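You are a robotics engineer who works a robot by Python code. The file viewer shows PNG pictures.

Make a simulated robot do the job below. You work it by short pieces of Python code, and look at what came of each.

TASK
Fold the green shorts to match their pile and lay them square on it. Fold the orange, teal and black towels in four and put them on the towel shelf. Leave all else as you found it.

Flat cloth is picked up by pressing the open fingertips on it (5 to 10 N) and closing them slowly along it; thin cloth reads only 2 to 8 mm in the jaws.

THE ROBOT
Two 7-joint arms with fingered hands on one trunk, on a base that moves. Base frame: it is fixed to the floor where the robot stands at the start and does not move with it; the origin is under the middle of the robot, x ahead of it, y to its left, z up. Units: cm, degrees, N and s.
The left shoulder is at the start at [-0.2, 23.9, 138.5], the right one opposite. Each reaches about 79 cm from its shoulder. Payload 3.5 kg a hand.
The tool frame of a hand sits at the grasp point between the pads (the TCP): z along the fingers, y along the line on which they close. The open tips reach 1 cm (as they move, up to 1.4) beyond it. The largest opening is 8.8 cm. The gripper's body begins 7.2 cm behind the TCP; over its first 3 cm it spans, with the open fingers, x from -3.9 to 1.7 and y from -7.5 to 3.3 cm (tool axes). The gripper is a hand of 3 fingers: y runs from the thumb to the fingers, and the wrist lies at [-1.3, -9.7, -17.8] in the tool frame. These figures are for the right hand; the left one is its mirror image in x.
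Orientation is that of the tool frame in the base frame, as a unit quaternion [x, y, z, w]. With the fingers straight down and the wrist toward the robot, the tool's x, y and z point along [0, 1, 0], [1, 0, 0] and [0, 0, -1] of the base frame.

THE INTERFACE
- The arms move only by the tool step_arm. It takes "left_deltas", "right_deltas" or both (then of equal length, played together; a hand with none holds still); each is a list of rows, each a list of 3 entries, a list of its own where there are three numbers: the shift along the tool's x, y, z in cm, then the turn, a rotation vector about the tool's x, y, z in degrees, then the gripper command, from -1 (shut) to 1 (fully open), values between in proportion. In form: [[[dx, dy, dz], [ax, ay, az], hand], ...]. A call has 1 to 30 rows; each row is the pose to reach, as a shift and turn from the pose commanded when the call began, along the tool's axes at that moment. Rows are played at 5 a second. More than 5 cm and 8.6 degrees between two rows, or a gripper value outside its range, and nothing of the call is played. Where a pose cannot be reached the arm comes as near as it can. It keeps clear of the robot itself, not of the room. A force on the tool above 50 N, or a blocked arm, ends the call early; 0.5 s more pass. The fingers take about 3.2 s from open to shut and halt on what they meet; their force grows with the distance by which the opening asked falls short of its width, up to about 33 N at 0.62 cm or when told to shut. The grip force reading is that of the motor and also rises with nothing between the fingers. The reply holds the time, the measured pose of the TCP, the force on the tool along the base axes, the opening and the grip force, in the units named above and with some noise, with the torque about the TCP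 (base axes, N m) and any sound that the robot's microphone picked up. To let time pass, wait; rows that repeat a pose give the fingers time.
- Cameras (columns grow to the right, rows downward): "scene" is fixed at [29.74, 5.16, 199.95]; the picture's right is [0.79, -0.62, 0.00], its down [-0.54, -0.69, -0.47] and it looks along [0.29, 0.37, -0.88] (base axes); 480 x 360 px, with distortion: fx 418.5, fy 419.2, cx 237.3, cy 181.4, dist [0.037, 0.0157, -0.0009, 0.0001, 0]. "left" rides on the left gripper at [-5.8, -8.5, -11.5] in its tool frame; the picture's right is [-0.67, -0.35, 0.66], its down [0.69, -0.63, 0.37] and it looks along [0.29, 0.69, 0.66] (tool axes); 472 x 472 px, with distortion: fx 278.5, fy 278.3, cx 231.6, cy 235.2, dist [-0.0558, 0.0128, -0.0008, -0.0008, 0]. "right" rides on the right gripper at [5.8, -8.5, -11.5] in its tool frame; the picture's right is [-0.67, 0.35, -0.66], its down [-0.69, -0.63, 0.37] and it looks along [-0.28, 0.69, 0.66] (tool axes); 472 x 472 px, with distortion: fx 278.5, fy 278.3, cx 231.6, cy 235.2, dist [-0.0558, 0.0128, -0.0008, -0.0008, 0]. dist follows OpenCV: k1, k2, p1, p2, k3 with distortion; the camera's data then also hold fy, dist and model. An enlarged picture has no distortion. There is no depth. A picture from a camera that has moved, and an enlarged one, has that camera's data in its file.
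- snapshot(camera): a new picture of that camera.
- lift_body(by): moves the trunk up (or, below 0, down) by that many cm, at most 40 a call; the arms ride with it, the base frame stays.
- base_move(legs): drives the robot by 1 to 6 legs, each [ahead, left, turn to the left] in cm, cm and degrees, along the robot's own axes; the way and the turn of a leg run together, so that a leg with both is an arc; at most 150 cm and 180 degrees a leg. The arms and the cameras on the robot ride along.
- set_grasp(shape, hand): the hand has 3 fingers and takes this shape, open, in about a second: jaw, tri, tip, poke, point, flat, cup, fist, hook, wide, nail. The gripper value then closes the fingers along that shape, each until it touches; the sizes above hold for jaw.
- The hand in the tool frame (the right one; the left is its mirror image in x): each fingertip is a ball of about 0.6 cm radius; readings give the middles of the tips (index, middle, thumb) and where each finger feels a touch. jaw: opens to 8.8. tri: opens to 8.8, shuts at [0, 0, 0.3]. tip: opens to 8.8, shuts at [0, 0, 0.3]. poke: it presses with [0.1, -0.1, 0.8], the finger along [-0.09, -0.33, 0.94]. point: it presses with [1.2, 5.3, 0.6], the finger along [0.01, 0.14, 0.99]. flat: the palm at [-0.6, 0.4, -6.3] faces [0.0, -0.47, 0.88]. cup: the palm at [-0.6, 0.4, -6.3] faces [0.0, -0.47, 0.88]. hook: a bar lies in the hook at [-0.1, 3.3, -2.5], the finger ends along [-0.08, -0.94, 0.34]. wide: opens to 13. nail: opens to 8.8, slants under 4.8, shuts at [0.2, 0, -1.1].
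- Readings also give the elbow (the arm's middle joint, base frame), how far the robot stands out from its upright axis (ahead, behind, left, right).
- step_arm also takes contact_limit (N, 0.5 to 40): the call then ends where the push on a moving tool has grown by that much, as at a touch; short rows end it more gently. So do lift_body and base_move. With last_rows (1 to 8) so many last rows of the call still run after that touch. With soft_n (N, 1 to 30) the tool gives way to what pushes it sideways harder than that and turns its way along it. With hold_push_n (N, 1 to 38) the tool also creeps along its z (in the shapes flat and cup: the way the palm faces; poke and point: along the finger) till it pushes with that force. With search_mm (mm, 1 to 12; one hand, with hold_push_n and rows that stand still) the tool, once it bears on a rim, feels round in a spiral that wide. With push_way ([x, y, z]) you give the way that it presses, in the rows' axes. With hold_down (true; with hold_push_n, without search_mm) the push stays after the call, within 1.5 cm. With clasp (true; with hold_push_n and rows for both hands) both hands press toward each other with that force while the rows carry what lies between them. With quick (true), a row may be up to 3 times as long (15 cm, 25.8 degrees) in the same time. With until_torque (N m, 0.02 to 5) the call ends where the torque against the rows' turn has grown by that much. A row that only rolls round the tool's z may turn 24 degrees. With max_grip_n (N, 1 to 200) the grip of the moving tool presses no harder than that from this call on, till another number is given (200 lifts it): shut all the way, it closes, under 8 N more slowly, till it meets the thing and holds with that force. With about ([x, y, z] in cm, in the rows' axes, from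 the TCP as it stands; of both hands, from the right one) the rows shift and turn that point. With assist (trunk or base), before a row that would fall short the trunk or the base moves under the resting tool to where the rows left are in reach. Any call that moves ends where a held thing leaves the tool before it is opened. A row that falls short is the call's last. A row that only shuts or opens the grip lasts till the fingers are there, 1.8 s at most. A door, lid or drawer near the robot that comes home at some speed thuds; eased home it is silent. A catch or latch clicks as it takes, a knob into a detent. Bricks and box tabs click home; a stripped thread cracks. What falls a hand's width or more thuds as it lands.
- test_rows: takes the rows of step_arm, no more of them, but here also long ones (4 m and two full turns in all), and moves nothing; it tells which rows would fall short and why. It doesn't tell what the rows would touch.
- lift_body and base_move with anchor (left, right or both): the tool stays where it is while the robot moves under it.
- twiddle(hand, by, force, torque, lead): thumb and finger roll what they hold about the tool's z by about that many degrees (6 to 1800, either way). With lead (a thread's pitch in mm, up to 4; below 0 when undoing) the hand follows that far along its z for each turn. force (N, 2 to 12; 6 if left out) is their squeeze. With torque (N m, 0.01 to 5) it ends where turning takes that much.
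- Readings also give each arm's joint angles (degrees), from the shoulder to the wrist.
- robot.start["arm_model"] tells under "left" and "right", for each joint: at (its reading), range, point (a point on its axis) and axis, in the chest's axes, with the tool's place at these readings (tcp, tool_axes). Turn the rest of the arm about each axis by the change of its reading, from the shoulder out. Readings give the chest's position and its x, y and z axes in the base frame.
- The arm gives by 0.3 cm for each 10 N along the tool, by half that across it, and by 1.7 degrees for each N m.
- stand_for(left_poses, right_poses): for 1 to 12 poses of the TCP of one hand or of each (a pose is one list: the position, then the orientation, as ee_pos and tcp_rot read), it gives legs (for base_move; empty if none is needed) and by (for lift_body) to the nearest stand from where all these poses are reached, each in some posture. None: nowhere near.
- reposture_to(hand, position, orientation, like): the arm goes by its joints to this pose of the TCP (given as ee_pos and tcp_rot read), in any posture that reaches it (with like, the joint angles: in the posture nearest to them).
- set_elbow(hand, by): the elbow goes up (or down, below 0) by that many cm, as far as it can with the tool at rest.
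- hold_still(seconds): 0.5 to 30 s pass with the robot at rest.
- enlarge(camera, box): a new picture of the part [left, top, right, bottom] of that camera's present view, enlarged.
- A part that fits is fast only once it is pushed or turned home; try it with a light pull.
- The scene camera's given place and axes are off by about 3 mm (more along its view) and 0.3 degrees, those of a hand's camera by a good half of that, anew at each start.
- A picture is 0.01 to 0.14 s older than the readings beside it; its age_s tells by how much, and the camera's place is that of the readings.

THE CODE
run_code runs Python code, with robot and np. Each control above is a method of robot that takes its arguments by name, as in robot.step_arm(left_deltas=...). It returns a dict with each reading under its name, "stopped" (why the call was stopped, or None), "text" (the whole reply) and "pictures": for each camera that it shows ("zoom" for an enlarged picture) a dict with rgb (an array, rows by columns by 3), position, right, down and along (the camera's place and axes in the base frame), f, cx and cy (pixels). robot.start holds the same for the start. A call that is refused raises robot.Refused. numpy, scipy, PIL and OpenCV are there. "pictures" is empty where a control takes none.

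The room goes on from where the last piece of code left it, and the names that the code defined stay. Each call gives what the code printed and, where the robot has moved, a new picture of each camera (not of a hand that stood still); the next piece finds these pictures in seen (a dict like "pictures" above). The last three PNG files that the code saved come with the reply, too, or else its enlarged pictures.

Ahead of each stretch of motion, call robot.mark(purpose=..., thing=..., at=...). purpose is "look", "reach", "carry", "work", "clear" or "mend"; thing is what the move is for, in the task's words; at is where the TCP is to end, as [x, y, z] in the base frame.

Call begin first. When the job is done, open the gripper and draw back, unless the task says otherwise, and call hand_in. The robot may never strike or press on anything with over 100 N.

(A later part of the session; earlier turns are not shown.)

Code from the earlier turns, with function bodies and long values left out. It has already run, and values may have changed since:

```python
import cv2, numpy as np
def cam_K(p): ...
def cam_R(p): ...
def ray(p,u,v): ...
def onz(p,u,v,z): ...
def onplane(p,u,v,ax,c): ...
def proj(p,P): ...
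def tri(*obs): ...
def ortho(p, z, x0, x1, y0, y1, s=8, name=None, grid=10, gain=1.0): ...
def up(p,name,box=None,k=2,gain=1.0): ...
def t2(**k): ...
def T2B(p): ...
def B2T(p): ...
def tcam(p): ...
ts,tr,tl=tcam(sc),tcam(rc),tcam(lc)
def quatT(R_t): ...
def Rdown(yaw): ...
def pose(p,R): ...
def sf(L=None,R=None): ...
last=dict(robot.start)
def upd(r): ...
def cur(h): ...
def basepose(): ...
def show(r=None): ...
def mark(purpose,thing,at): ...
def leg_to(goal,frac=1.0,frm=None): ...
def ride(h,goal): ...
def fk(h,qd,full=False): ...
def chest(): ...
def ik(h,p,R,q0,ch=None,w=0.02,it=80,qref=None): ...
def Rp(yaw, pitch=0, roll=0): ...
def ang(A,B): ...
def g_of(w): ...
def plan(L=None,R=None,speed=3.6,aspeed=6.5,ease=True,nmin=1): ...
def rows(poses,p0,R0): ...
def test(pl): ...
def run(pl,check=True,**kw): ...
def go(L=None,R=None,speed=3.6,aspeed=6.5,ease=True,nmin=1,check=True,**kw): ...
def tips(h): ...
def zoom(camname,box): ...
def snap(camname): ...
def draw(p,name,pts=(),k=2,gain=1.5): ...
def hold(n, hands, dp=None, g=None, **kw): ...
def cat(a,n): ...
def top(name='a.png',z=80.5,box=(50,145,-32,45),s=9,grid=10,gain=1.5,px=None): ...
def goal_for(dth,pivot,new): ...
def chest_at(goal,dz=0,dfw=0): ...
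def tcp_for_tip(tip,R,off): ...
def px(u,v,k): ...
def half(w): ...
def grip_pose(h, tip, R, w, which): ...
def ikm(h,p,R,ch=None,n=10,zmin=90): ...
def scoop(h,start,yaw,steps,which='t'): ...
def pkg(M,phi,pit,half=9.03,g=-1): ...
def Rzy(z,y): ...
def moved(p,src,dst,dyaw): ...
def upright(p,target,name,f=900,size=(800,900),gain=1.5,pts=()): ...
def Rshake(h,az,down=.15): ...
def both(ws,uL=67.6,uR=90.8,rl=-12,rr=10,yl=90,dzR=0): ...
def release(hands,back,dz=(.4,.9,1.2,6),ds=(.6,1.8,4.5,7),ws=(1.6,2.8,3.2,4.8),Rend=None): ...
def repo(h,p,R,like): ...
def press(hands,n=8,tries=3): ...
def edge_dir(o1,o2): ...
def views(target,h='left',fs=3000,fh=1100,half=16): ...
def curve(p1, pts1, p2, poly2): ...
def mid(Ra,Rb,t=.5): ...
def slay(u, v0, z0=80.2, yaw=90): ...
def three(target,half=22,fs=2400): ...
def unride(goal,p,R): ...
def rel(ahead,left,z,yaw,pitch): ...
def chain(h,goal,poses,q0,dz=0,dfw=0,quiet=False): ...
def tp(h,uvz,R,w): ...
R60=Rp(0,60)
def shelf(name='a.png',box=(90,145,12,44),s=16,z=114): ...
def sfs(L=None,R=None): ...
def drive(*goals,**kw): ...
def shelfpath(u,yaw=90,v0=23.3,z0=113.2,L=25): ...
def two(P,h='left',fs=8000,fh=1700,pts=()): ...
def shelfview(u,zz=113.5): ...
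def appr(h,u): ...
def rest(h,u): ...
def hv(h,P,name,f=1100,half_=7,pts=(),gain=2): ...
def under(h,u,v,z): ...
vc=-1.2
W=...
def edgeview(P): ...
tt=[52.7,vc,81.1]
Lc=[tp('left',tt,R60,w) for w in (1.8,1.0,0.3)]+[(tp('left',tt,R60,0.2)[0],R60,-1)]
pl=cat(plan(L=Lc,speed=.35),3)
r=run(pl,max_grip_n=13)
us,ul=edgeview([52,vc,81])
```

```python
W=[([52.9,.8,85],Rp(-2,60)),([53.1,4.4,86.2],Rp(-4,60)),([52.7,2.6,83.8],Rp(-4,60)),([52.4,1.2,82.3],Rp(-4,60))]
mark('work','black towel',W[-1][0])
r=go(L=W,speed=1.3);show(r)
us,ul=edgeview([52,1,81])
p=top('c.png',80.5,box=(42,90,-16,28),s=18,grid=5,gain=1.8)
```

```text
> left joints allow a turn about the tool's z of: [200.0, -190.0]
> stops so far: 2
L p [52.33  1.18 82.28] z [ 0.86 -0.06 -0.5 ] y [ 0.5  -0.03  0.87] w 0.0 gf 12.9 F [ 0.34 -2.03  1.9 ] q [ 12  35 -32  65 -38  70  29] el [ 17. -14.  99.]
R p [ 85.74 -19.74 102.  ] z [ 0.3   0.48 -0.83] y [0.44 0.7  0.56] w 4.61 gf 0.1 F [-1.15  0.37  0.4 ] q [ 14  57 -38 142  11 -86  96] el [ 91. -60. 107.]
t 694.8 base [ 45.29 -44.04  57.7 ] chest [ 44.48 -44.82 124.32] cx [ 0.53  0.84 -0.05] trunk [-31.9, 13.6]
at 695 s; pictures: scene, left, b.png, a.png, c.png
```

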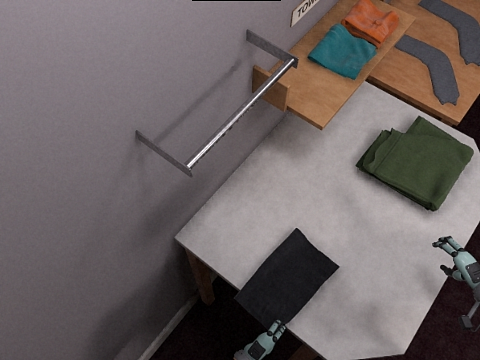

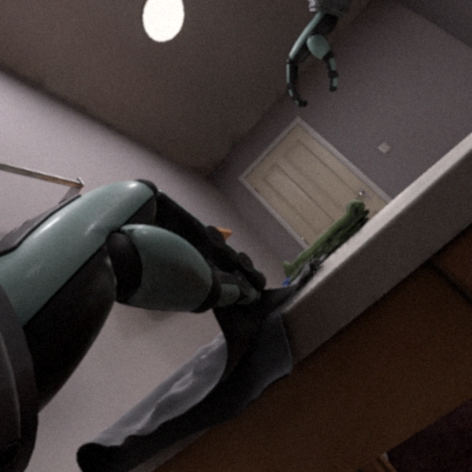

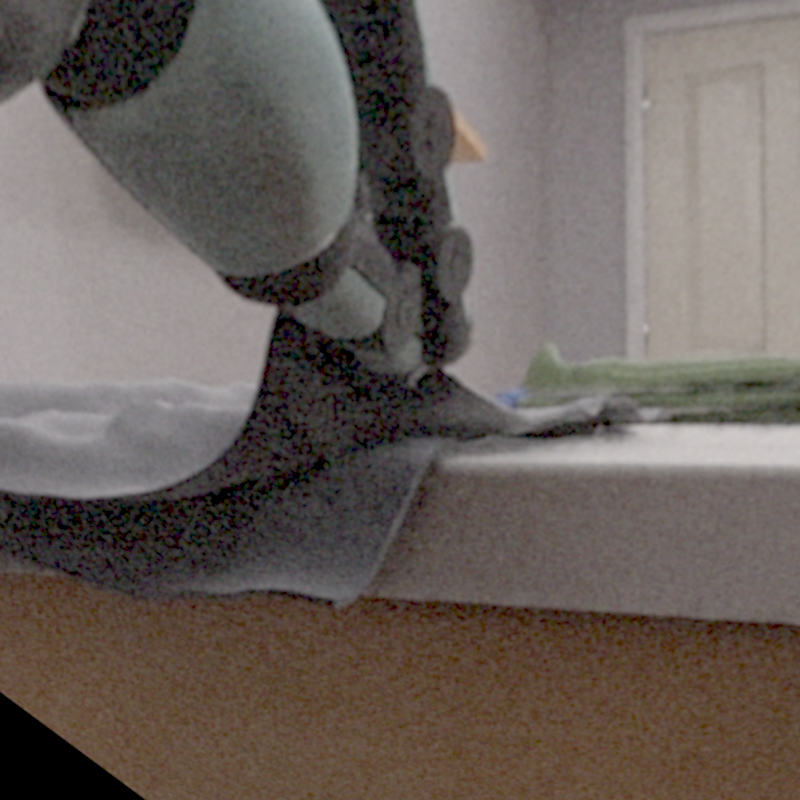

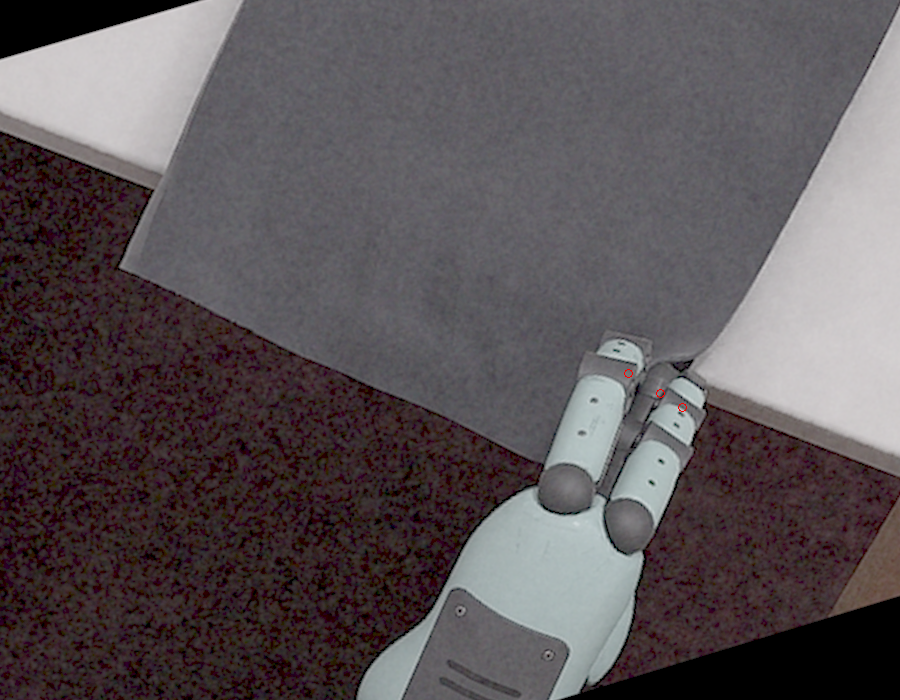

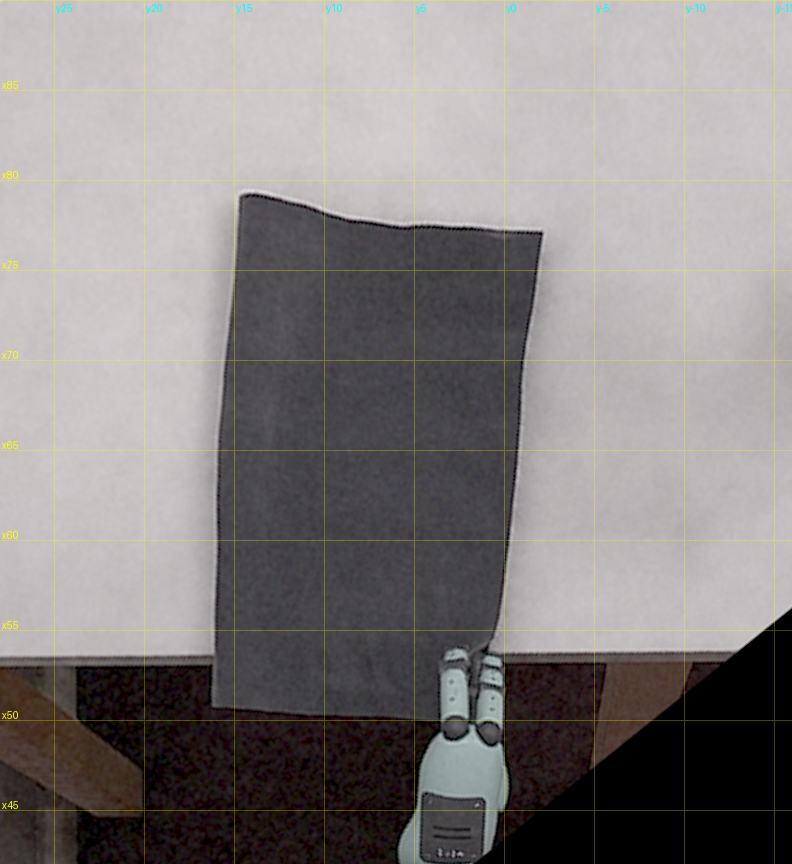

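```python
Rm=Rp(-4,60);vs=8.4
t0=tips('left')[2]
W=[tp('left',t0+[0,0,0],Rm,1.2),tp('left',t0+[-.5,-.5,0],Rm,2.4),tp('left',t0+[-2,-1.2,0],Rm,3.2),tp('left',t0+[-4.5,-1,-.4],Rm,4.2),tp('left',[46,4,79],Rm,5.4),tp('left',[46.5,vs+.4,77.3],Rm,5.8)]
pl=plan(L=W,speed=1.3,aspeed=4);print(len(pl['left']),test(pl))
mark('reach','black towel',W[-1][0])
r=run(pl);show(r)
us,ul=edgeview([51,7,79])
p=top('c.png',80.5,box=(42,90,-16,28),s=18,grid=5,gain=1.8)
```

```text
13 every row is in reach
> left joints allow a turn about the tool's z of: [0.0, -240.0]
> stops so far: 2
L p [48.03  8.73 80.55] z [ 0.86 -0.06 -0.5 ] y [ 0.5  -0.03  0.87] w 5.86 gf 0.0 F [ 0.38 -1.01  1.2 ] q [ 28  32 -37  27 -44 100  15] el [ 23.  -9. 102.]
R p [ 85.75 -19.72 101.99] z [ 0.3   0.48 -0.83] y [0.44 0.7  0.56] w 4.61 gf 0.0 F [-1.44  0.44  0.1 ] q [ 14  57 -38 142  11 -86  96] el [ 91. -60. 107.]
t 698.0 base [ 45.29 -44.04  57.7 ] chest [ 44.53 -44.76 124.32] cx [ 0.53  0.84 -0.05] trunk [-31.9, 13.6]
at 698 s; pictures: scene, left, b.png, a.png, c.png
```

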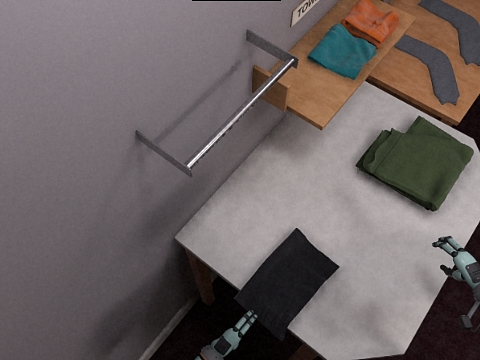

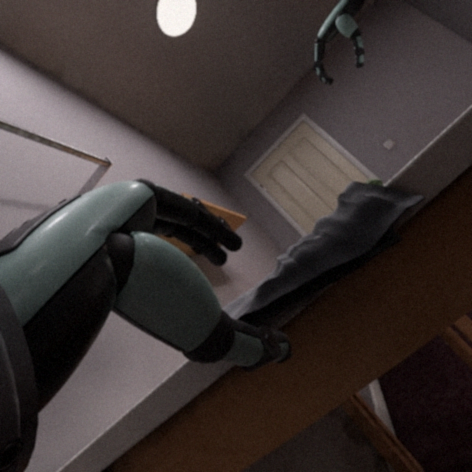

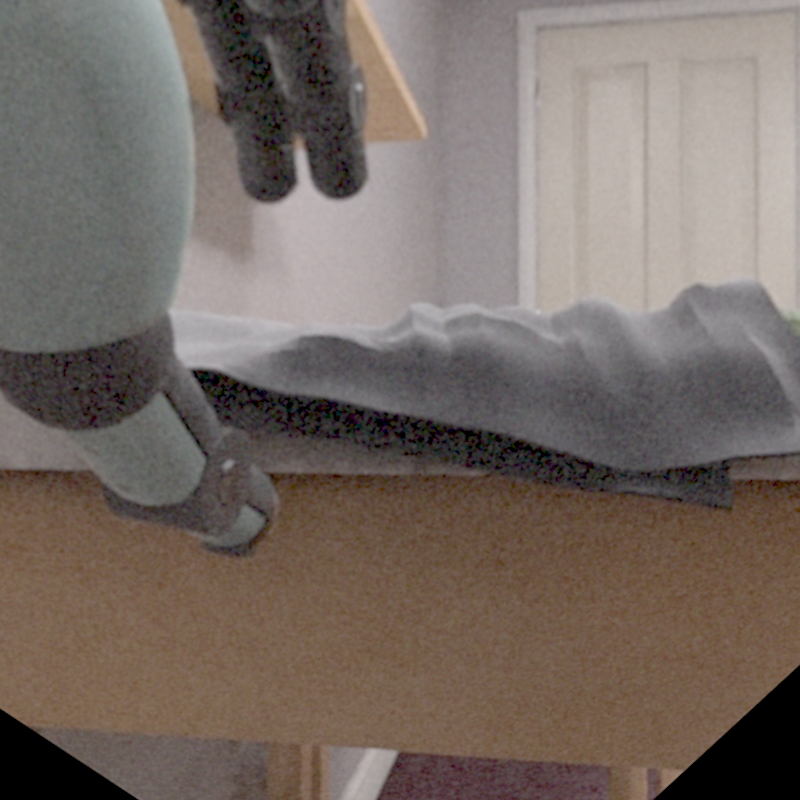

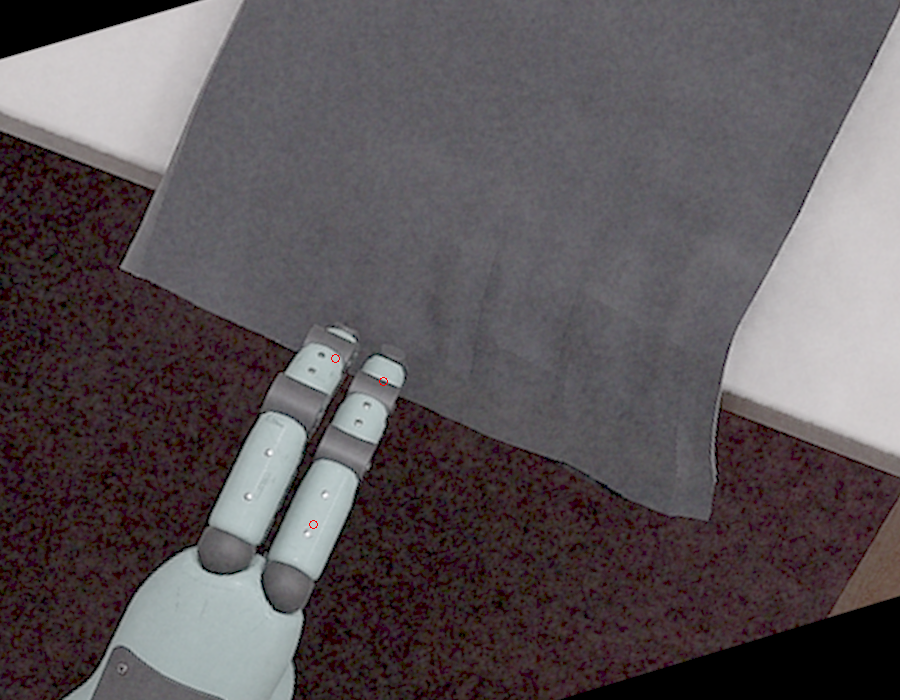

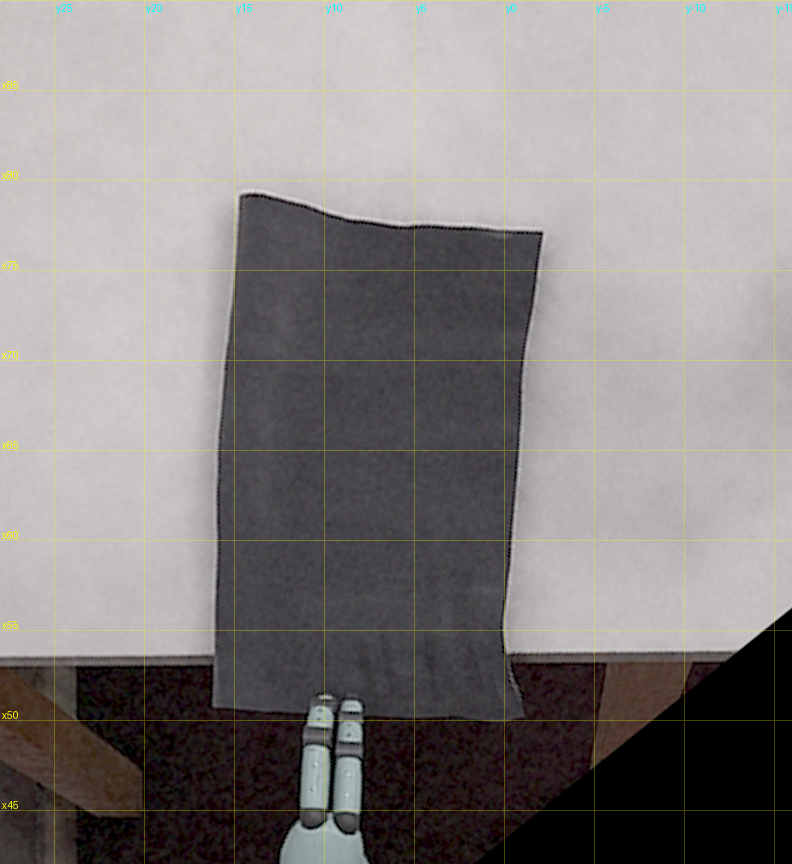

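```python
print([onplane(ul,*a,0,50.9).round(1) for a in [(290,432),(350,447),(420,462)]])
vs=8.1;Rm=Rp(-3,60)
W=[tp('left',[49.5,vs,76.8],Rm,5.8),tp('left',[52.35,vs,77.0],Rm,5.8),tp('left',[52.45,vs,79.0],Rm,4.4),tp('left',[52.45,vs,80.7],Rm,3.2),tp('left',[52.8,vs,81.1],Rm,2.8)]
pl=plan(L=W,speed=1.2,aspeed=4);print(len(pl['left']),test(pl))
chain('left',basepose(),[a[:2] for a in W],last['left_joint angles'])
```

```text
[array([50.9,  9.2, 78.4]), array([50.9,  8. , 78.1]), array([50.9,  6.6, 77.8])]
9 every row is in reach
   [51.  8. 80.] [ 28.  29. -36.  28. -43.  95.  16.] 0.0 0.0 el [ 25.  -9. 101.]
   [53.9  8.  80.2] [ 30.  26. -36.  27. -43.  93.  17.] 0.0 0.0 el [ 27.  -9. 101.]
   [53.6  8.  81.6] [ 26.  30. -34.  38. -41.  86.  23.] 0.0 0.0 el [ 24.  -9. 101.]
   [53.3  8.1 82.8] [ 24.  32. -33.  44. -40.  82.  26.] 0.0 0.0 el [ 22. -10. 101.]
   [53.6  8.1 83. ] [ 24.  32. -33.  45. -40.  81.  27.] 0.0 0.0 el [ 22. -10. 101.]
at 698 s; pictures: scene
```

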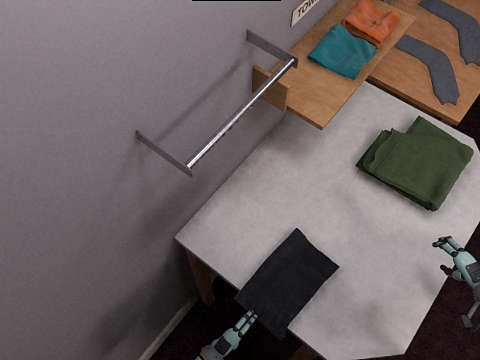

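```python
mark('reach','black towel',W[-1][0])
r=run(pl);show(r)
us,ul=edgeview([52,vs,81])
```

```text
> left joints allow a turn about the tool's z of: [220.0, -190.0]
> stops so far: 2
L p [53.59  8.07 82.99] z [ 0.86 -0.04 -0.5 ] y [ 0.5  -0.03  0.86] w 3.02 gf 0.7 F [-0.73 -1.37  1.4 ] q [ 24  33 -33  46 -40  80  27] el [ 22. -10. 101.]
R p [ 85.75 -19.72 101.99] z [ 0.3   0.48 -0.83] y [0.44 0.7  0.56] w 4.61 gf 0.0 F [-1.32  0.93  0.5 ] q [ 14  57 -38 142  11 -86  96] el [ 91. -60. 107.]
t 700.2 base [ 45.3  -44.04  57.7 ] chest [ 44.52 -44.77 124.32] cx [ 0.53  0.84 -0.05] trunk [-31.9, 13.6]
at 700 s; pictures: scene, left, b.png, a.png
```

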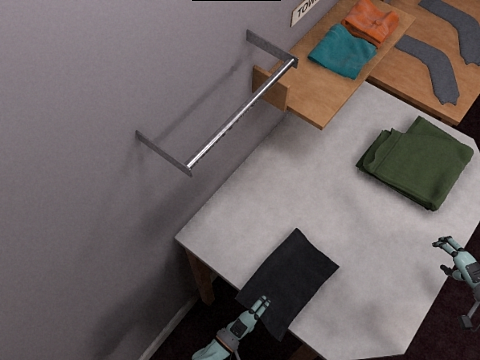

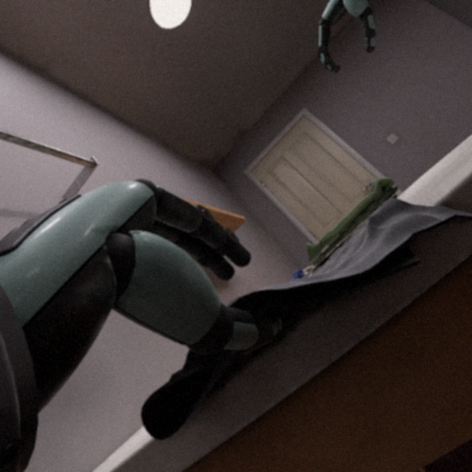

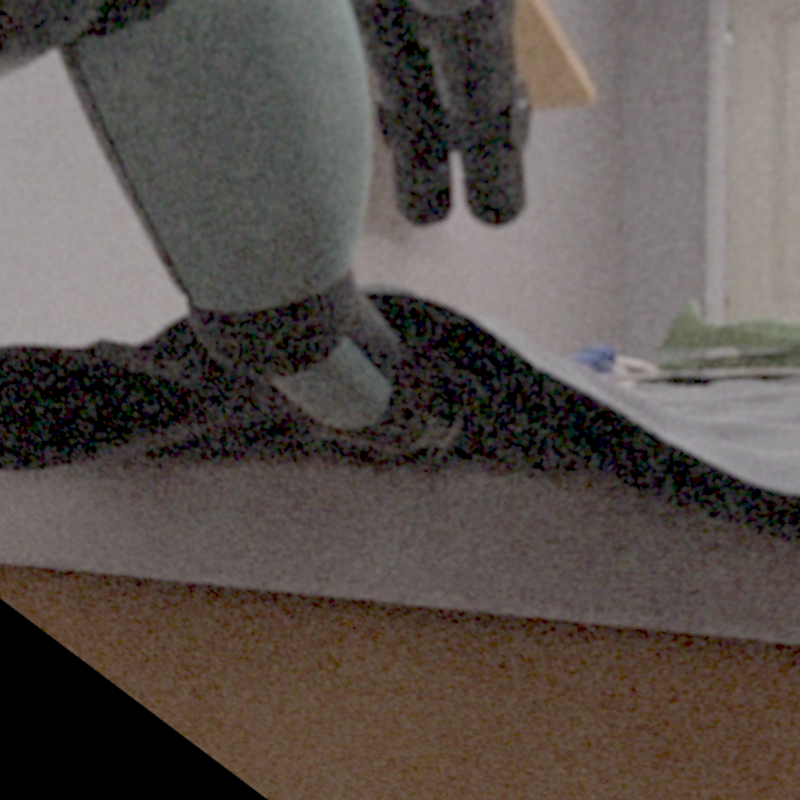

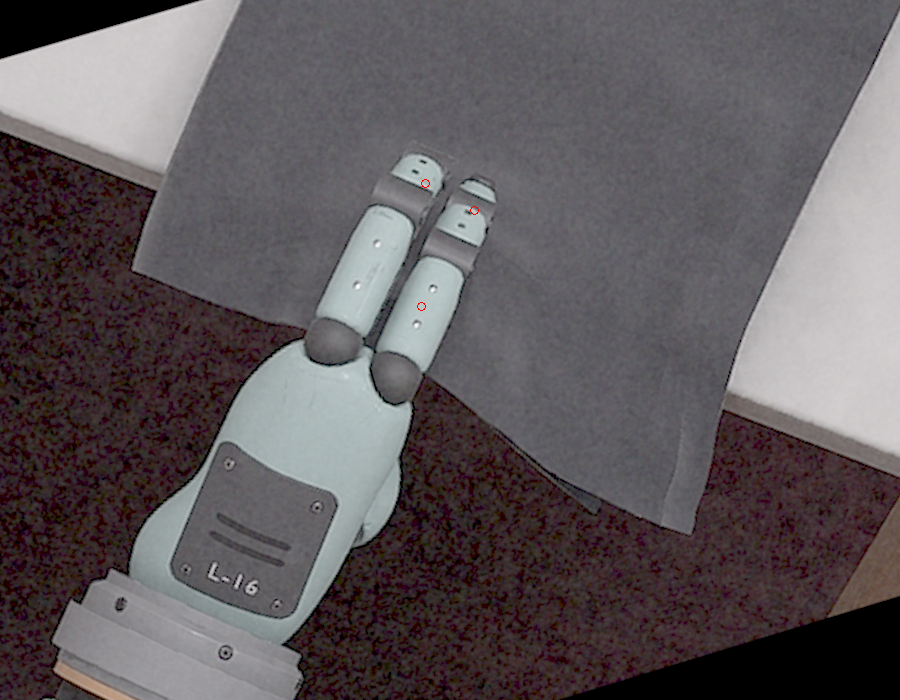

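```python
tt=[52.9,vs,81.15]
Lc=[tp('left',tt,Rm,w) for w in (2.0,1.2,0.5)]+[(tp('left',tt,Rm,0.4)[0],Rm,-1)]
r=run(cat(plan(L=Lc,speed=.35),3),max_grip_n=14);show(r)
W=[([53.5,vs,88],Rp(-1,55))]
mark('carry','black towel',[66,11,115])
r=go(L=W,speed=1.5);show(r)
us,ul=edgeview([54,vs,85])
```

```text
> left joints allow a turn about the tool's z of: [30.0, -190.0]
> stops so far: 2
L p [53.07  8.08 82.09] z [ 0.86 -0.05 -0.5 ] y [ 0.5  -0.03  0.87] w 0.0 gf 13.7 F [ 0.5  -1.35  2.7 ] q [ 25  32 -34  41 -40  84  24] el [ 23. -10. 101.]
R p [ 85.74 -19.74 102.  ] z [ 0.3   0.48 -0.83] y [0.44 0.7  0.56] w 4.61 gf 0.1 F [-1.4   1.05  0.5 ] q [ 14  57 -38 142  11 -86  96] el [ 91. -60. 107.]
t 703.0 base [ 45.29 -44.04  57.7 ] chest [ 44.5  -44.78 124.32] cx [ 0.53  0.84 -0.05] trunk [-31.9, 13.6]
> left joints allow a turn about the tool's z of: [220.0, -170.0]
> stops so far: 2
L p [53.48  8.06 87.98] z [ 0.82 -0.01 -0.57] y [ 0.57 -0.01  0.82] w 0.0 gf 13.7 F [ 0.29 -1.4   1.  ] q [ 18  42 -31  71 -36  58  44] el [ 16. -10. 102.]
R p [ 85.73 -19.72 101.99] z [ 0.3   0.48 -0.83] y [0.44 0.7  0.56] w 4.61 gf 0.2 F [-1.3   1.02  0.5 ] q [ 14  57 -38 142  11 -86  96] el [ 91. -60. 107.]
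t 704.5 base [ 45.29 -44.04  57.7 ] chest [ 44.49 -44.77 124.32] cx [ 0.53  0.84 -0.05] trunk [-31.9, 13.6]
at 705 s; pictures: scene, left, b.png, a.png
```

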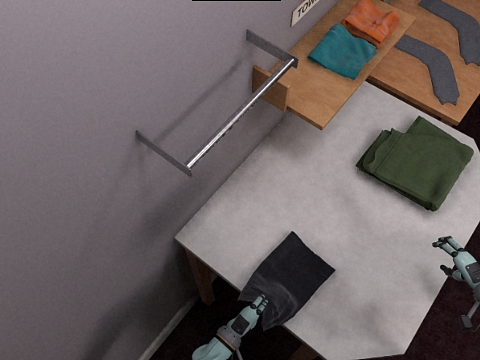

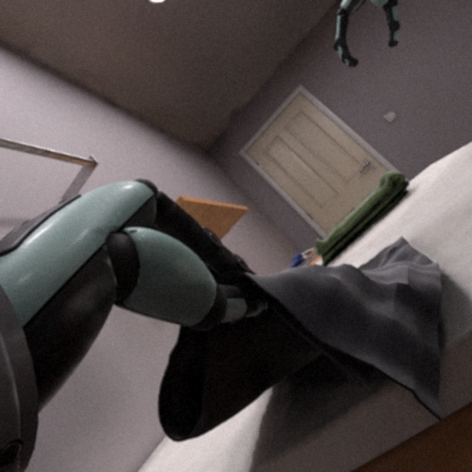

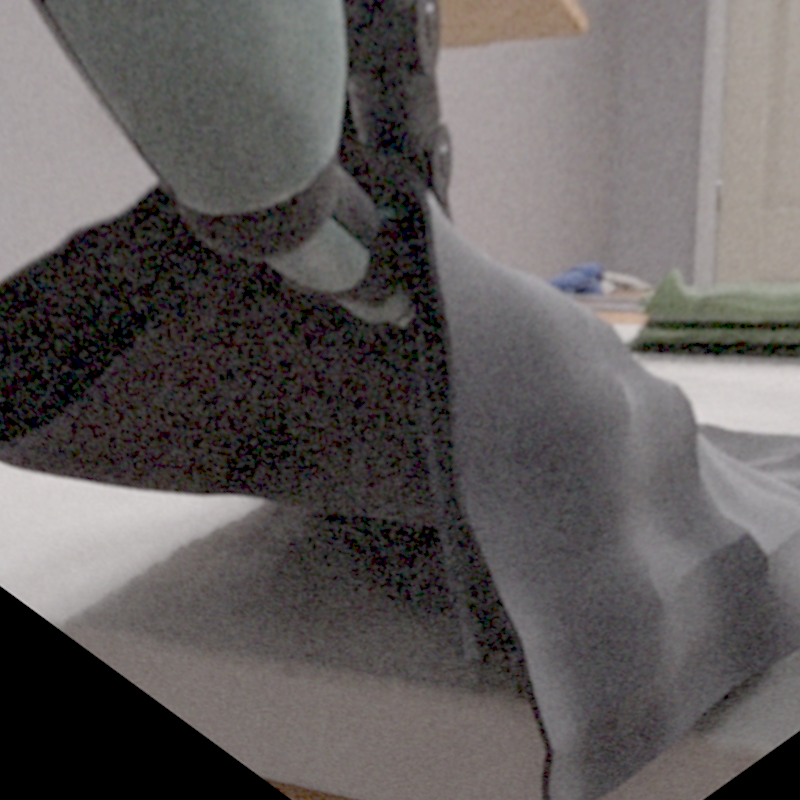

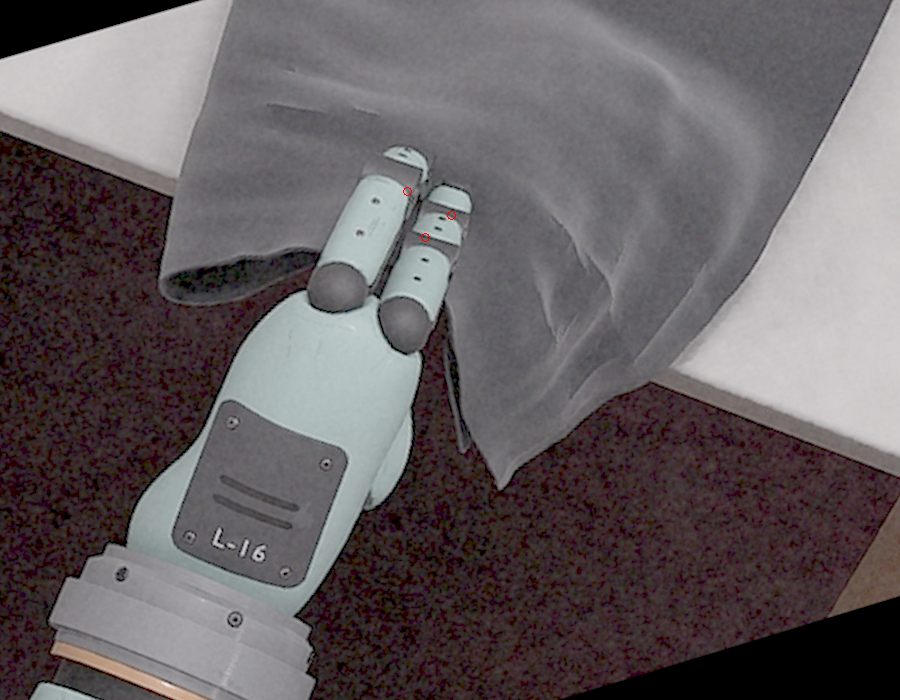

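```python
W=[([58,vs,100],Rp(8,42)),([63,8,110],Rp(35,30)),([66,12,114.5],Rp(90,28))]
pl=plan(L=W,speed=2.4,aspeed=5.5);print(len(pl['left']),test(pl))
chain('left',basepose(),[a[:2] for a in pl['left'][::2]],last['left_joint angles'])
```

```text
22 every row is in reach
   [53.8  8.1 89. ] [ 17.  43. -31.  74. -36.  55.  47.] 0.0 0.0 el [ 16. -10. 103.]
   [55.4  8.1 93.5] [ 18.  50. -33.  89. -34.  36.  63.] 0.0 0.0 el [ 14.  -9. 105.]
   [57.1  8.1 97.9] [ 26.  59. -40. 100. -32.  18.  81.] 0.0 0.0 el [ 13.  -6. 110.]
   [ 59.    8.1 102.2] [ 41.  69. -56. 110.  -6.  -5.  80.] 0.0 0.0 el [ 13.  -2. 117.]
   [ 61.1   8.  106.6] [ 49.  68. -56. 118.  24. -31.  72.] 0.0 0.0 el [ 15.  -0. 119.]
   [ 62.8   8.  109.7] [ 52.  60. -49. 121.  40. -58.  75.] 0.0 0.0 el [ 19.   1. 117.]
   [ 63.8   8.1 111.3] [ 49.  48. -39. 121.  42. -83.  80.] 0.0 0.0 el [ 24.  -0. 113.]
   [ 64.6   8.7 112.5] [  42.   20.  -22.  118.   33. -105.   69.] 0.0 0.0 el [ 33.  -6. 104.]
   [ 65.3   9.5 113.6] [ 39. -17.  -1. 113.  -2. -98.  39.] 0.0 0.0 el [ 45. -19. 102.]
   [ 65.8  10.6 114.2] [ 44. -21.   1. 106. -17. -97.  46.] 0.2 0.3 el [ 48. -20. 104.]
   [ 66.   11.8 114.5] [  49.  -21.    2.   97.  -25. -101.   57.] 0.1 0.2 el [ 49. -19. 106.]
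at 705 s; pictures: scene
```

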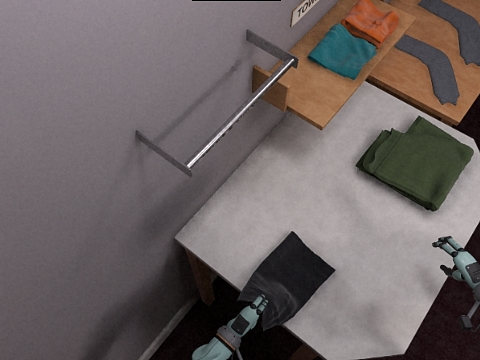

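```python
r=run(pl);show(r)
if not r.get('stopped'):
    r=upd(robot.lift_body(by=13));show(r)
P=cur('left')[0]-[0,0,12]
us,ul=views(P,half=18,fs=2400,fh=500)
```

```text
> left joints allow a turn about the tool's z of: [330.0, -10.0]
> stops so far: 2
L p [ 66.09  12.   114.48] z [-0.    0.47 -0.88] y [-0.    0.88  0.47] w 0.0 gf 13.9 F [-2.11 -1.56  0.7 ] q [  96   40  -84   98   82 -128  153] el [ 37.   1. 130.]
R p [ 85.81 -19.78 101.97] z [ 0.3   0.48 -0.83] y [0.44 0.7  0.56] w 4.61 gf 0.1 F [ 0.03 -0.73  1.4 ] q [ 14  57 -38 143  11 -86  96] el [ 91. -60. 107.]
t 709.9 base [ 45.29 -44.04  57.7 ] chest [ 44.64 -44.76 124.28] cx [ 0.53  0.84 -0.05] trunk [-31.9, 13.6]
L p [ 66.01  12.07 127.34] z [-0.    0.47 -0.88] y [-0.    0.88  0.47] w 0.0 gf 14.3 F [-0.88 -1.13  0.3 ] q [  78   33  -64   93   69 -136  142] el [ 36.  -0. 136.]
R p [ 85.81 -19.74 114.87] z [ 0.3   0.47 -0.83] y [0.44 0.7  0.56] w 4.61 gf 0.0 F [-0.78  0.18  1.  ] q [ -2  24 -15 138  13 -75  51] el [ 77. -60. 110.]
t 712.3 base [ 45.29 -44.04  57.7 ] chest [ 43.73 -46.06 137.45] cx [ 0.53  0.85 -0.  ] trunk [-44.9, 0.6]
at 713 s; pictures: scene, right, left, a.png, b.png
```

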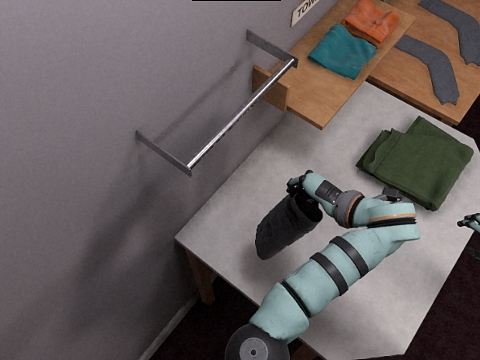

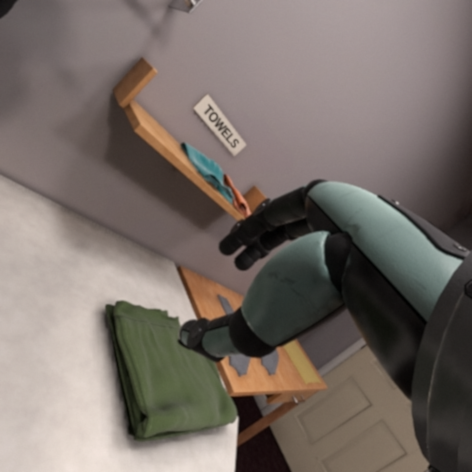

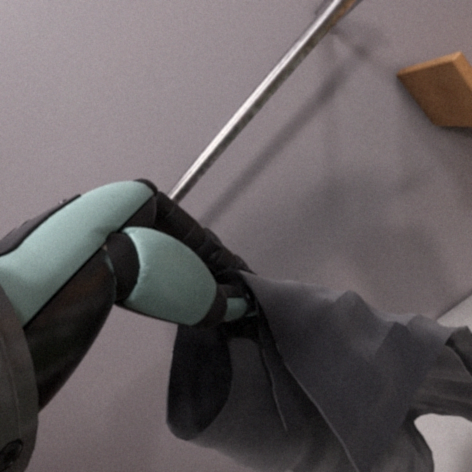

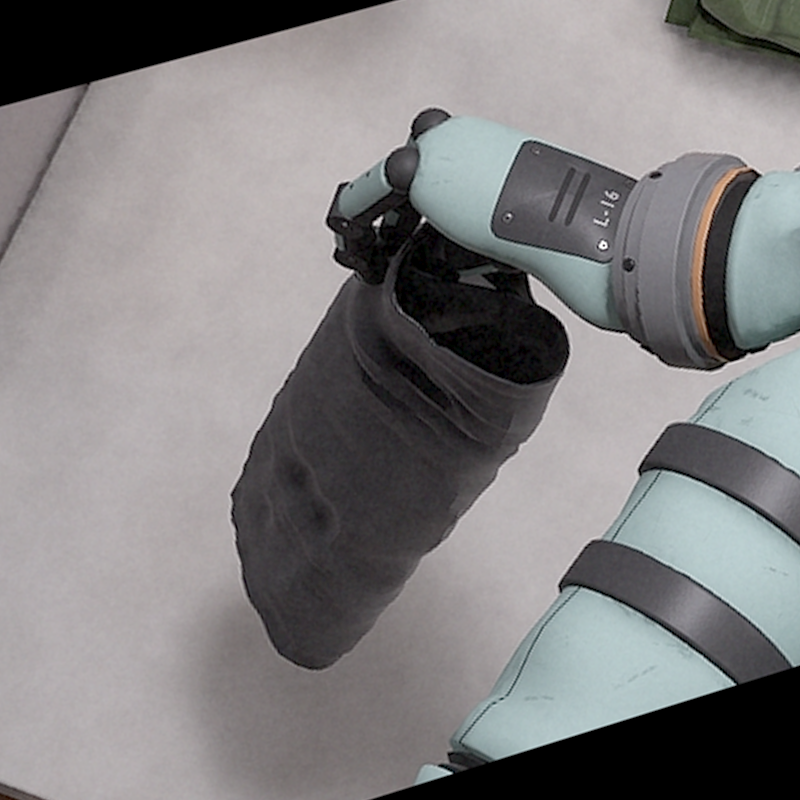

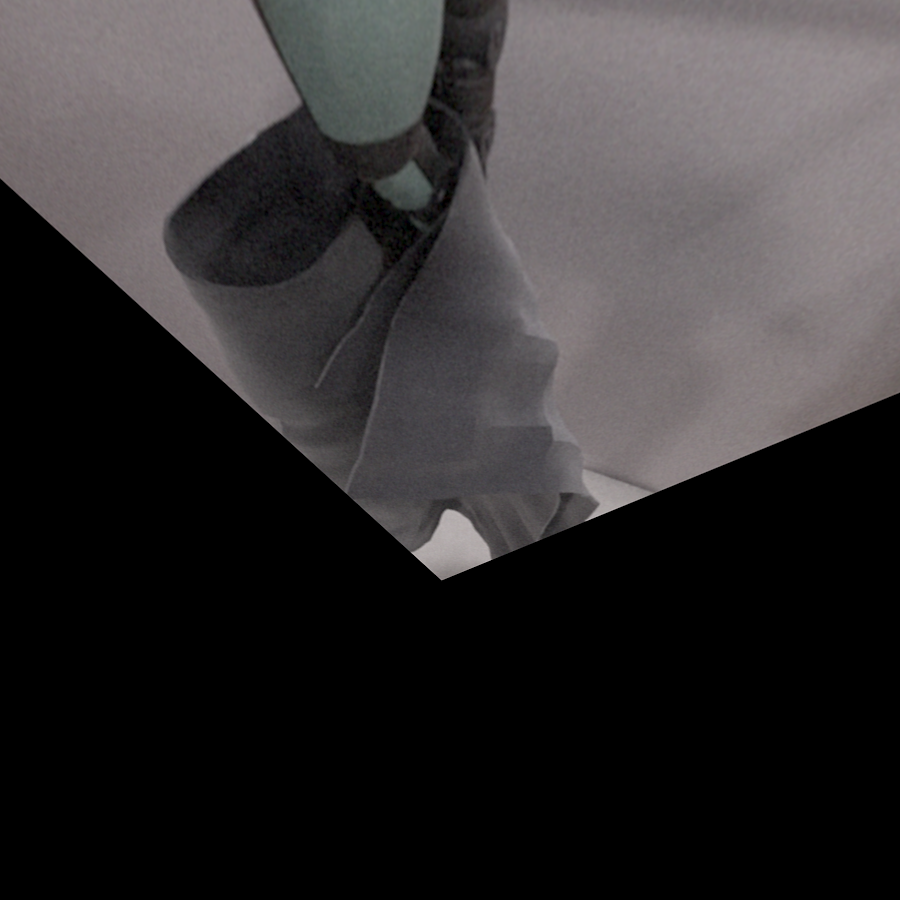

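```python
u0=101.3
mark('carry','black towel',[u0,13,127.4])
r=drive([53,-56,45],[64.5,-56.5,21],anchor='left')
if not r.get('stopped'):
    b=basepose();d=u0-cur('left')[0][0]
    r=drive([b[0]+d+.3,-55.6,21.4])
P=cur('left')[0]-[0,0,10]
us,ul=views(P,half=18,fs=2600,fh=500)
```

```text
L p [ 65.35  12.08 127.46] z [-0.    0.47 -0.88] y [-0.    0.88  0.47] w 0.0 gf 14.4 F [-1.11 -0.36 -0.5 ] q [ 43 135 -73 133  53 -76 142] el [ 42. -13. 155.]
R p [110.97 -60.89 115.06] z [ 0.52  0.2  -0.83] y [0.77 0.3  0.56] w 4.61 gf 0.0 F [0.  0.  1.6] q [ -2  24 -15 138  13 -75  51] el [ 80. -88. 110.]
t 720.7 base [ 63.94 -56.38  21.4 ] chest [ 61.4  -57.1  137.46] cx [ 0.93  0.36 -0.  ] trunk [-44.9, 0.5]
> stops so far: 2
L p [102.14  13.32 127.45] z [-0.01  0.47 -0.88] y [-0.    0.88  0.47] w 0.0 gf 13.9 F [-2.48  0.38  0.1 ] q [ 43 135 -73 133  53 -76 142] el [ 79. -12. 155.]
R p [148.04 -59.44 114.99] z [ 0.52  0.21 -0.83] y [0.77 0.3  0.56] w 4.61 gf 0.1 F [-0.14  1.57  1.  ] q [ -2  24 -15 138  13 -75  51] el [117. -87. 110.]
t 724.0 base [100.9  -54.95  21.5 ] chest [ 98.48 -55.87 137.47] cx [ 0.93  0.37 -0.  ] trunk [-44.9, 0.5]
> stops so far: 2
at 726 s; pictures: scene, right, left, a.png, b.png
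```

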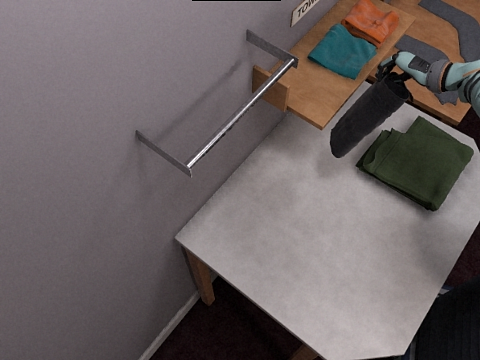

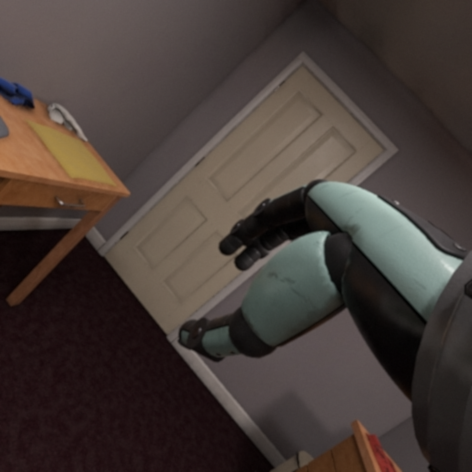

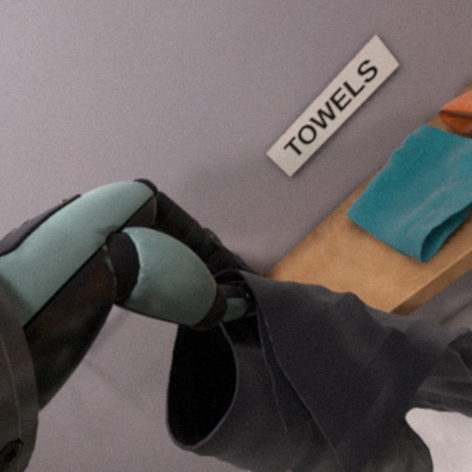

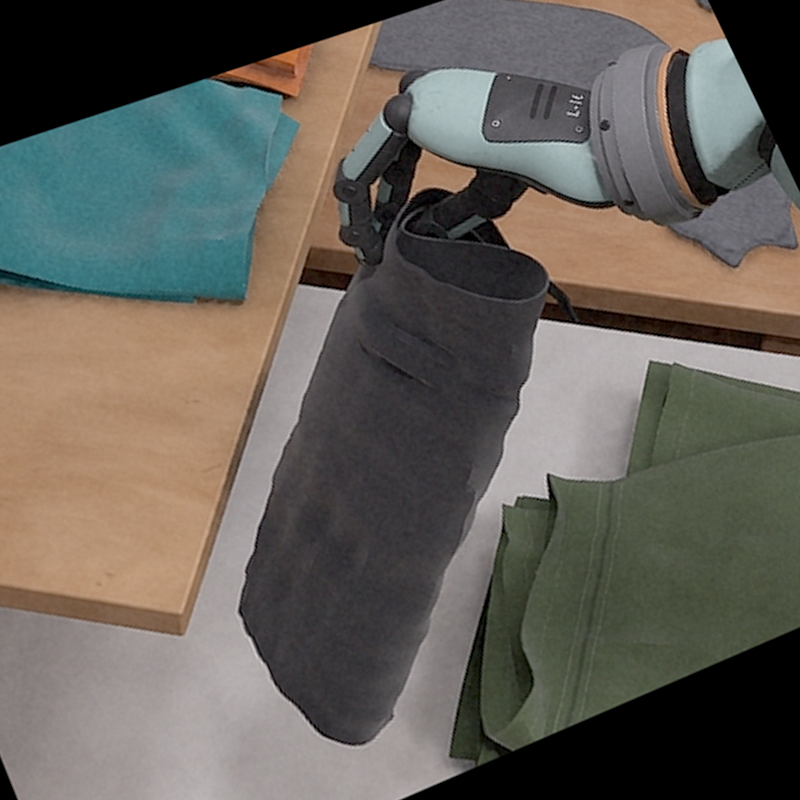

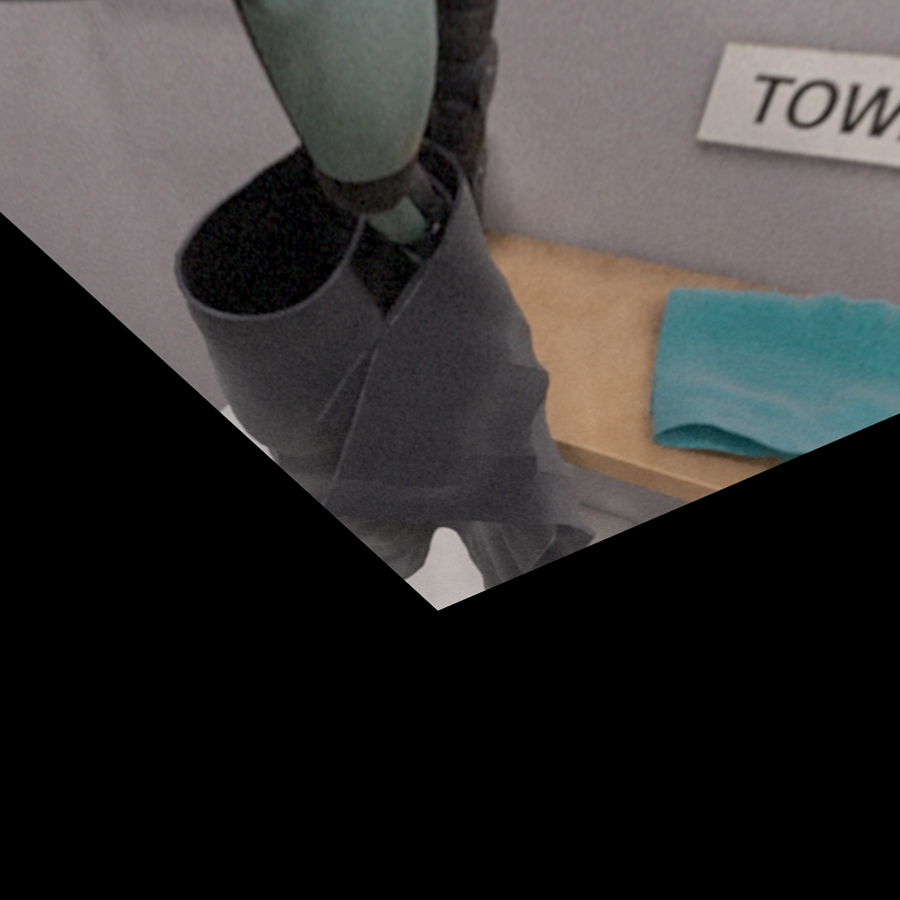

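```python
W=[([u0,v,z],Rp(90,p)) for v,z,p in [(17,127.5,21),(25,127.5,20),(33,128,22),(37.3,128.6,25)]]
W2=[([u0,v,z],Rp(90,p)) for v,z,p in [(38,125.5,28),(35,123.3,32),(30,120.4,38),(27,116.2,44)]]
pl=plan(L=W,speed=1.6,aspeed=4);print(len(pl['left']),test(pl));print(test(plan(L=W+W2)))
chain('left',basepose(),W+W2,last['left_joint angles'])
```

```text
17 every row is in reach
every row is in reach
   [101.3  17.  127.5] [ 42. 135. -73. 121.  59. -61. 125.] 0.0 0.0 el [ 79. -12. 155.]
   [101.3  25.  127.5] [ 41. 126. -72. 100.  64. -51. 109.] 0.0 0.0 el [ 81.  -9. 152.]
   [101.3  33.  128. ] [ 42. 114. -70.  77.  68. -45.  92.] 0.0 0.0 el [ 84.  -5. 148.]
   [101.3  37.3 128.6] [ 46. 107. -72.  63.  68. -40.  82.] 0.0 0.0 el [ 86.  -4. 146.]
   [101.3  38.  125.5] [ 44. 105. -75.  62.  56. -36.  95.] 0.0 0.0 el [ 87.  -3. 145.]
   [101.3  35.  123.3] [ 39. 109. -76.  76.  38. -43. 122.] 0.0 0.0 el [ 86.  -4. 146.]
   [101.3  30.  120.4] [ 34. 111. -79.  93.  25. -60. 148.] 0.0 0.0 el [ 85.  -5. 147.]
   [101.3  27.  116.2] [ 31. 106. -82.  98.  20. -77. 165.] 0.0 0.0 el [ 85.  -4. 144.]
at 727 s; pictures: scene
```

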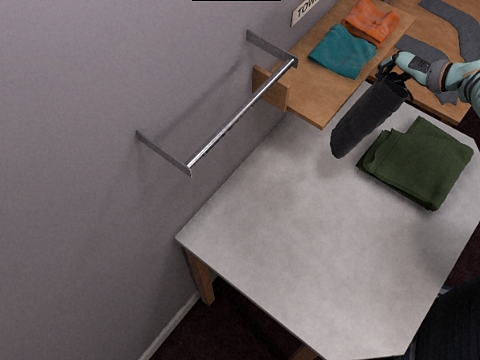

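```python
mark('work','black towel',W[-1][0])
r=go(L=W[:2]+[([u0,32,127.9],Rp(90,22))],speed=1.6,aspeed=4);show(r)
us,lc=shelfview(u0)
```

```text
> left joints allow a turn about the tool's z of: [20.0, -90.0]
> stops so far: 2
L p [101.28  31.87 127.97] z [-0.    0.38 -0.93] y [-0.01  0.93  0.38] w 0.0 gf 13.9 F [-1.62 -0.34 -0.3 ] q [ 41 117 -69  82  66 -47  96] el [ 83.  -6. 149.]
R p [147.9  -59.4  115.05] z [ 0.52  0.21 -0.83] y [0.77 0.3  0.56] w 4.61 gf 0.0 F [0.26 0.25 1.5 ] q [ -2  24 -15 138  13 -75  51] el [117. -87. 110.]
t 730.5 base [100.89 -54.96  21.5 ] chest [ 98.32 -55.79 137.47] cx [ 0.93  0.37 -0.  ] trunk [-44.9, 0.5]
at 731 s; pictures: scene, left, a.png, b.png, c.png
```

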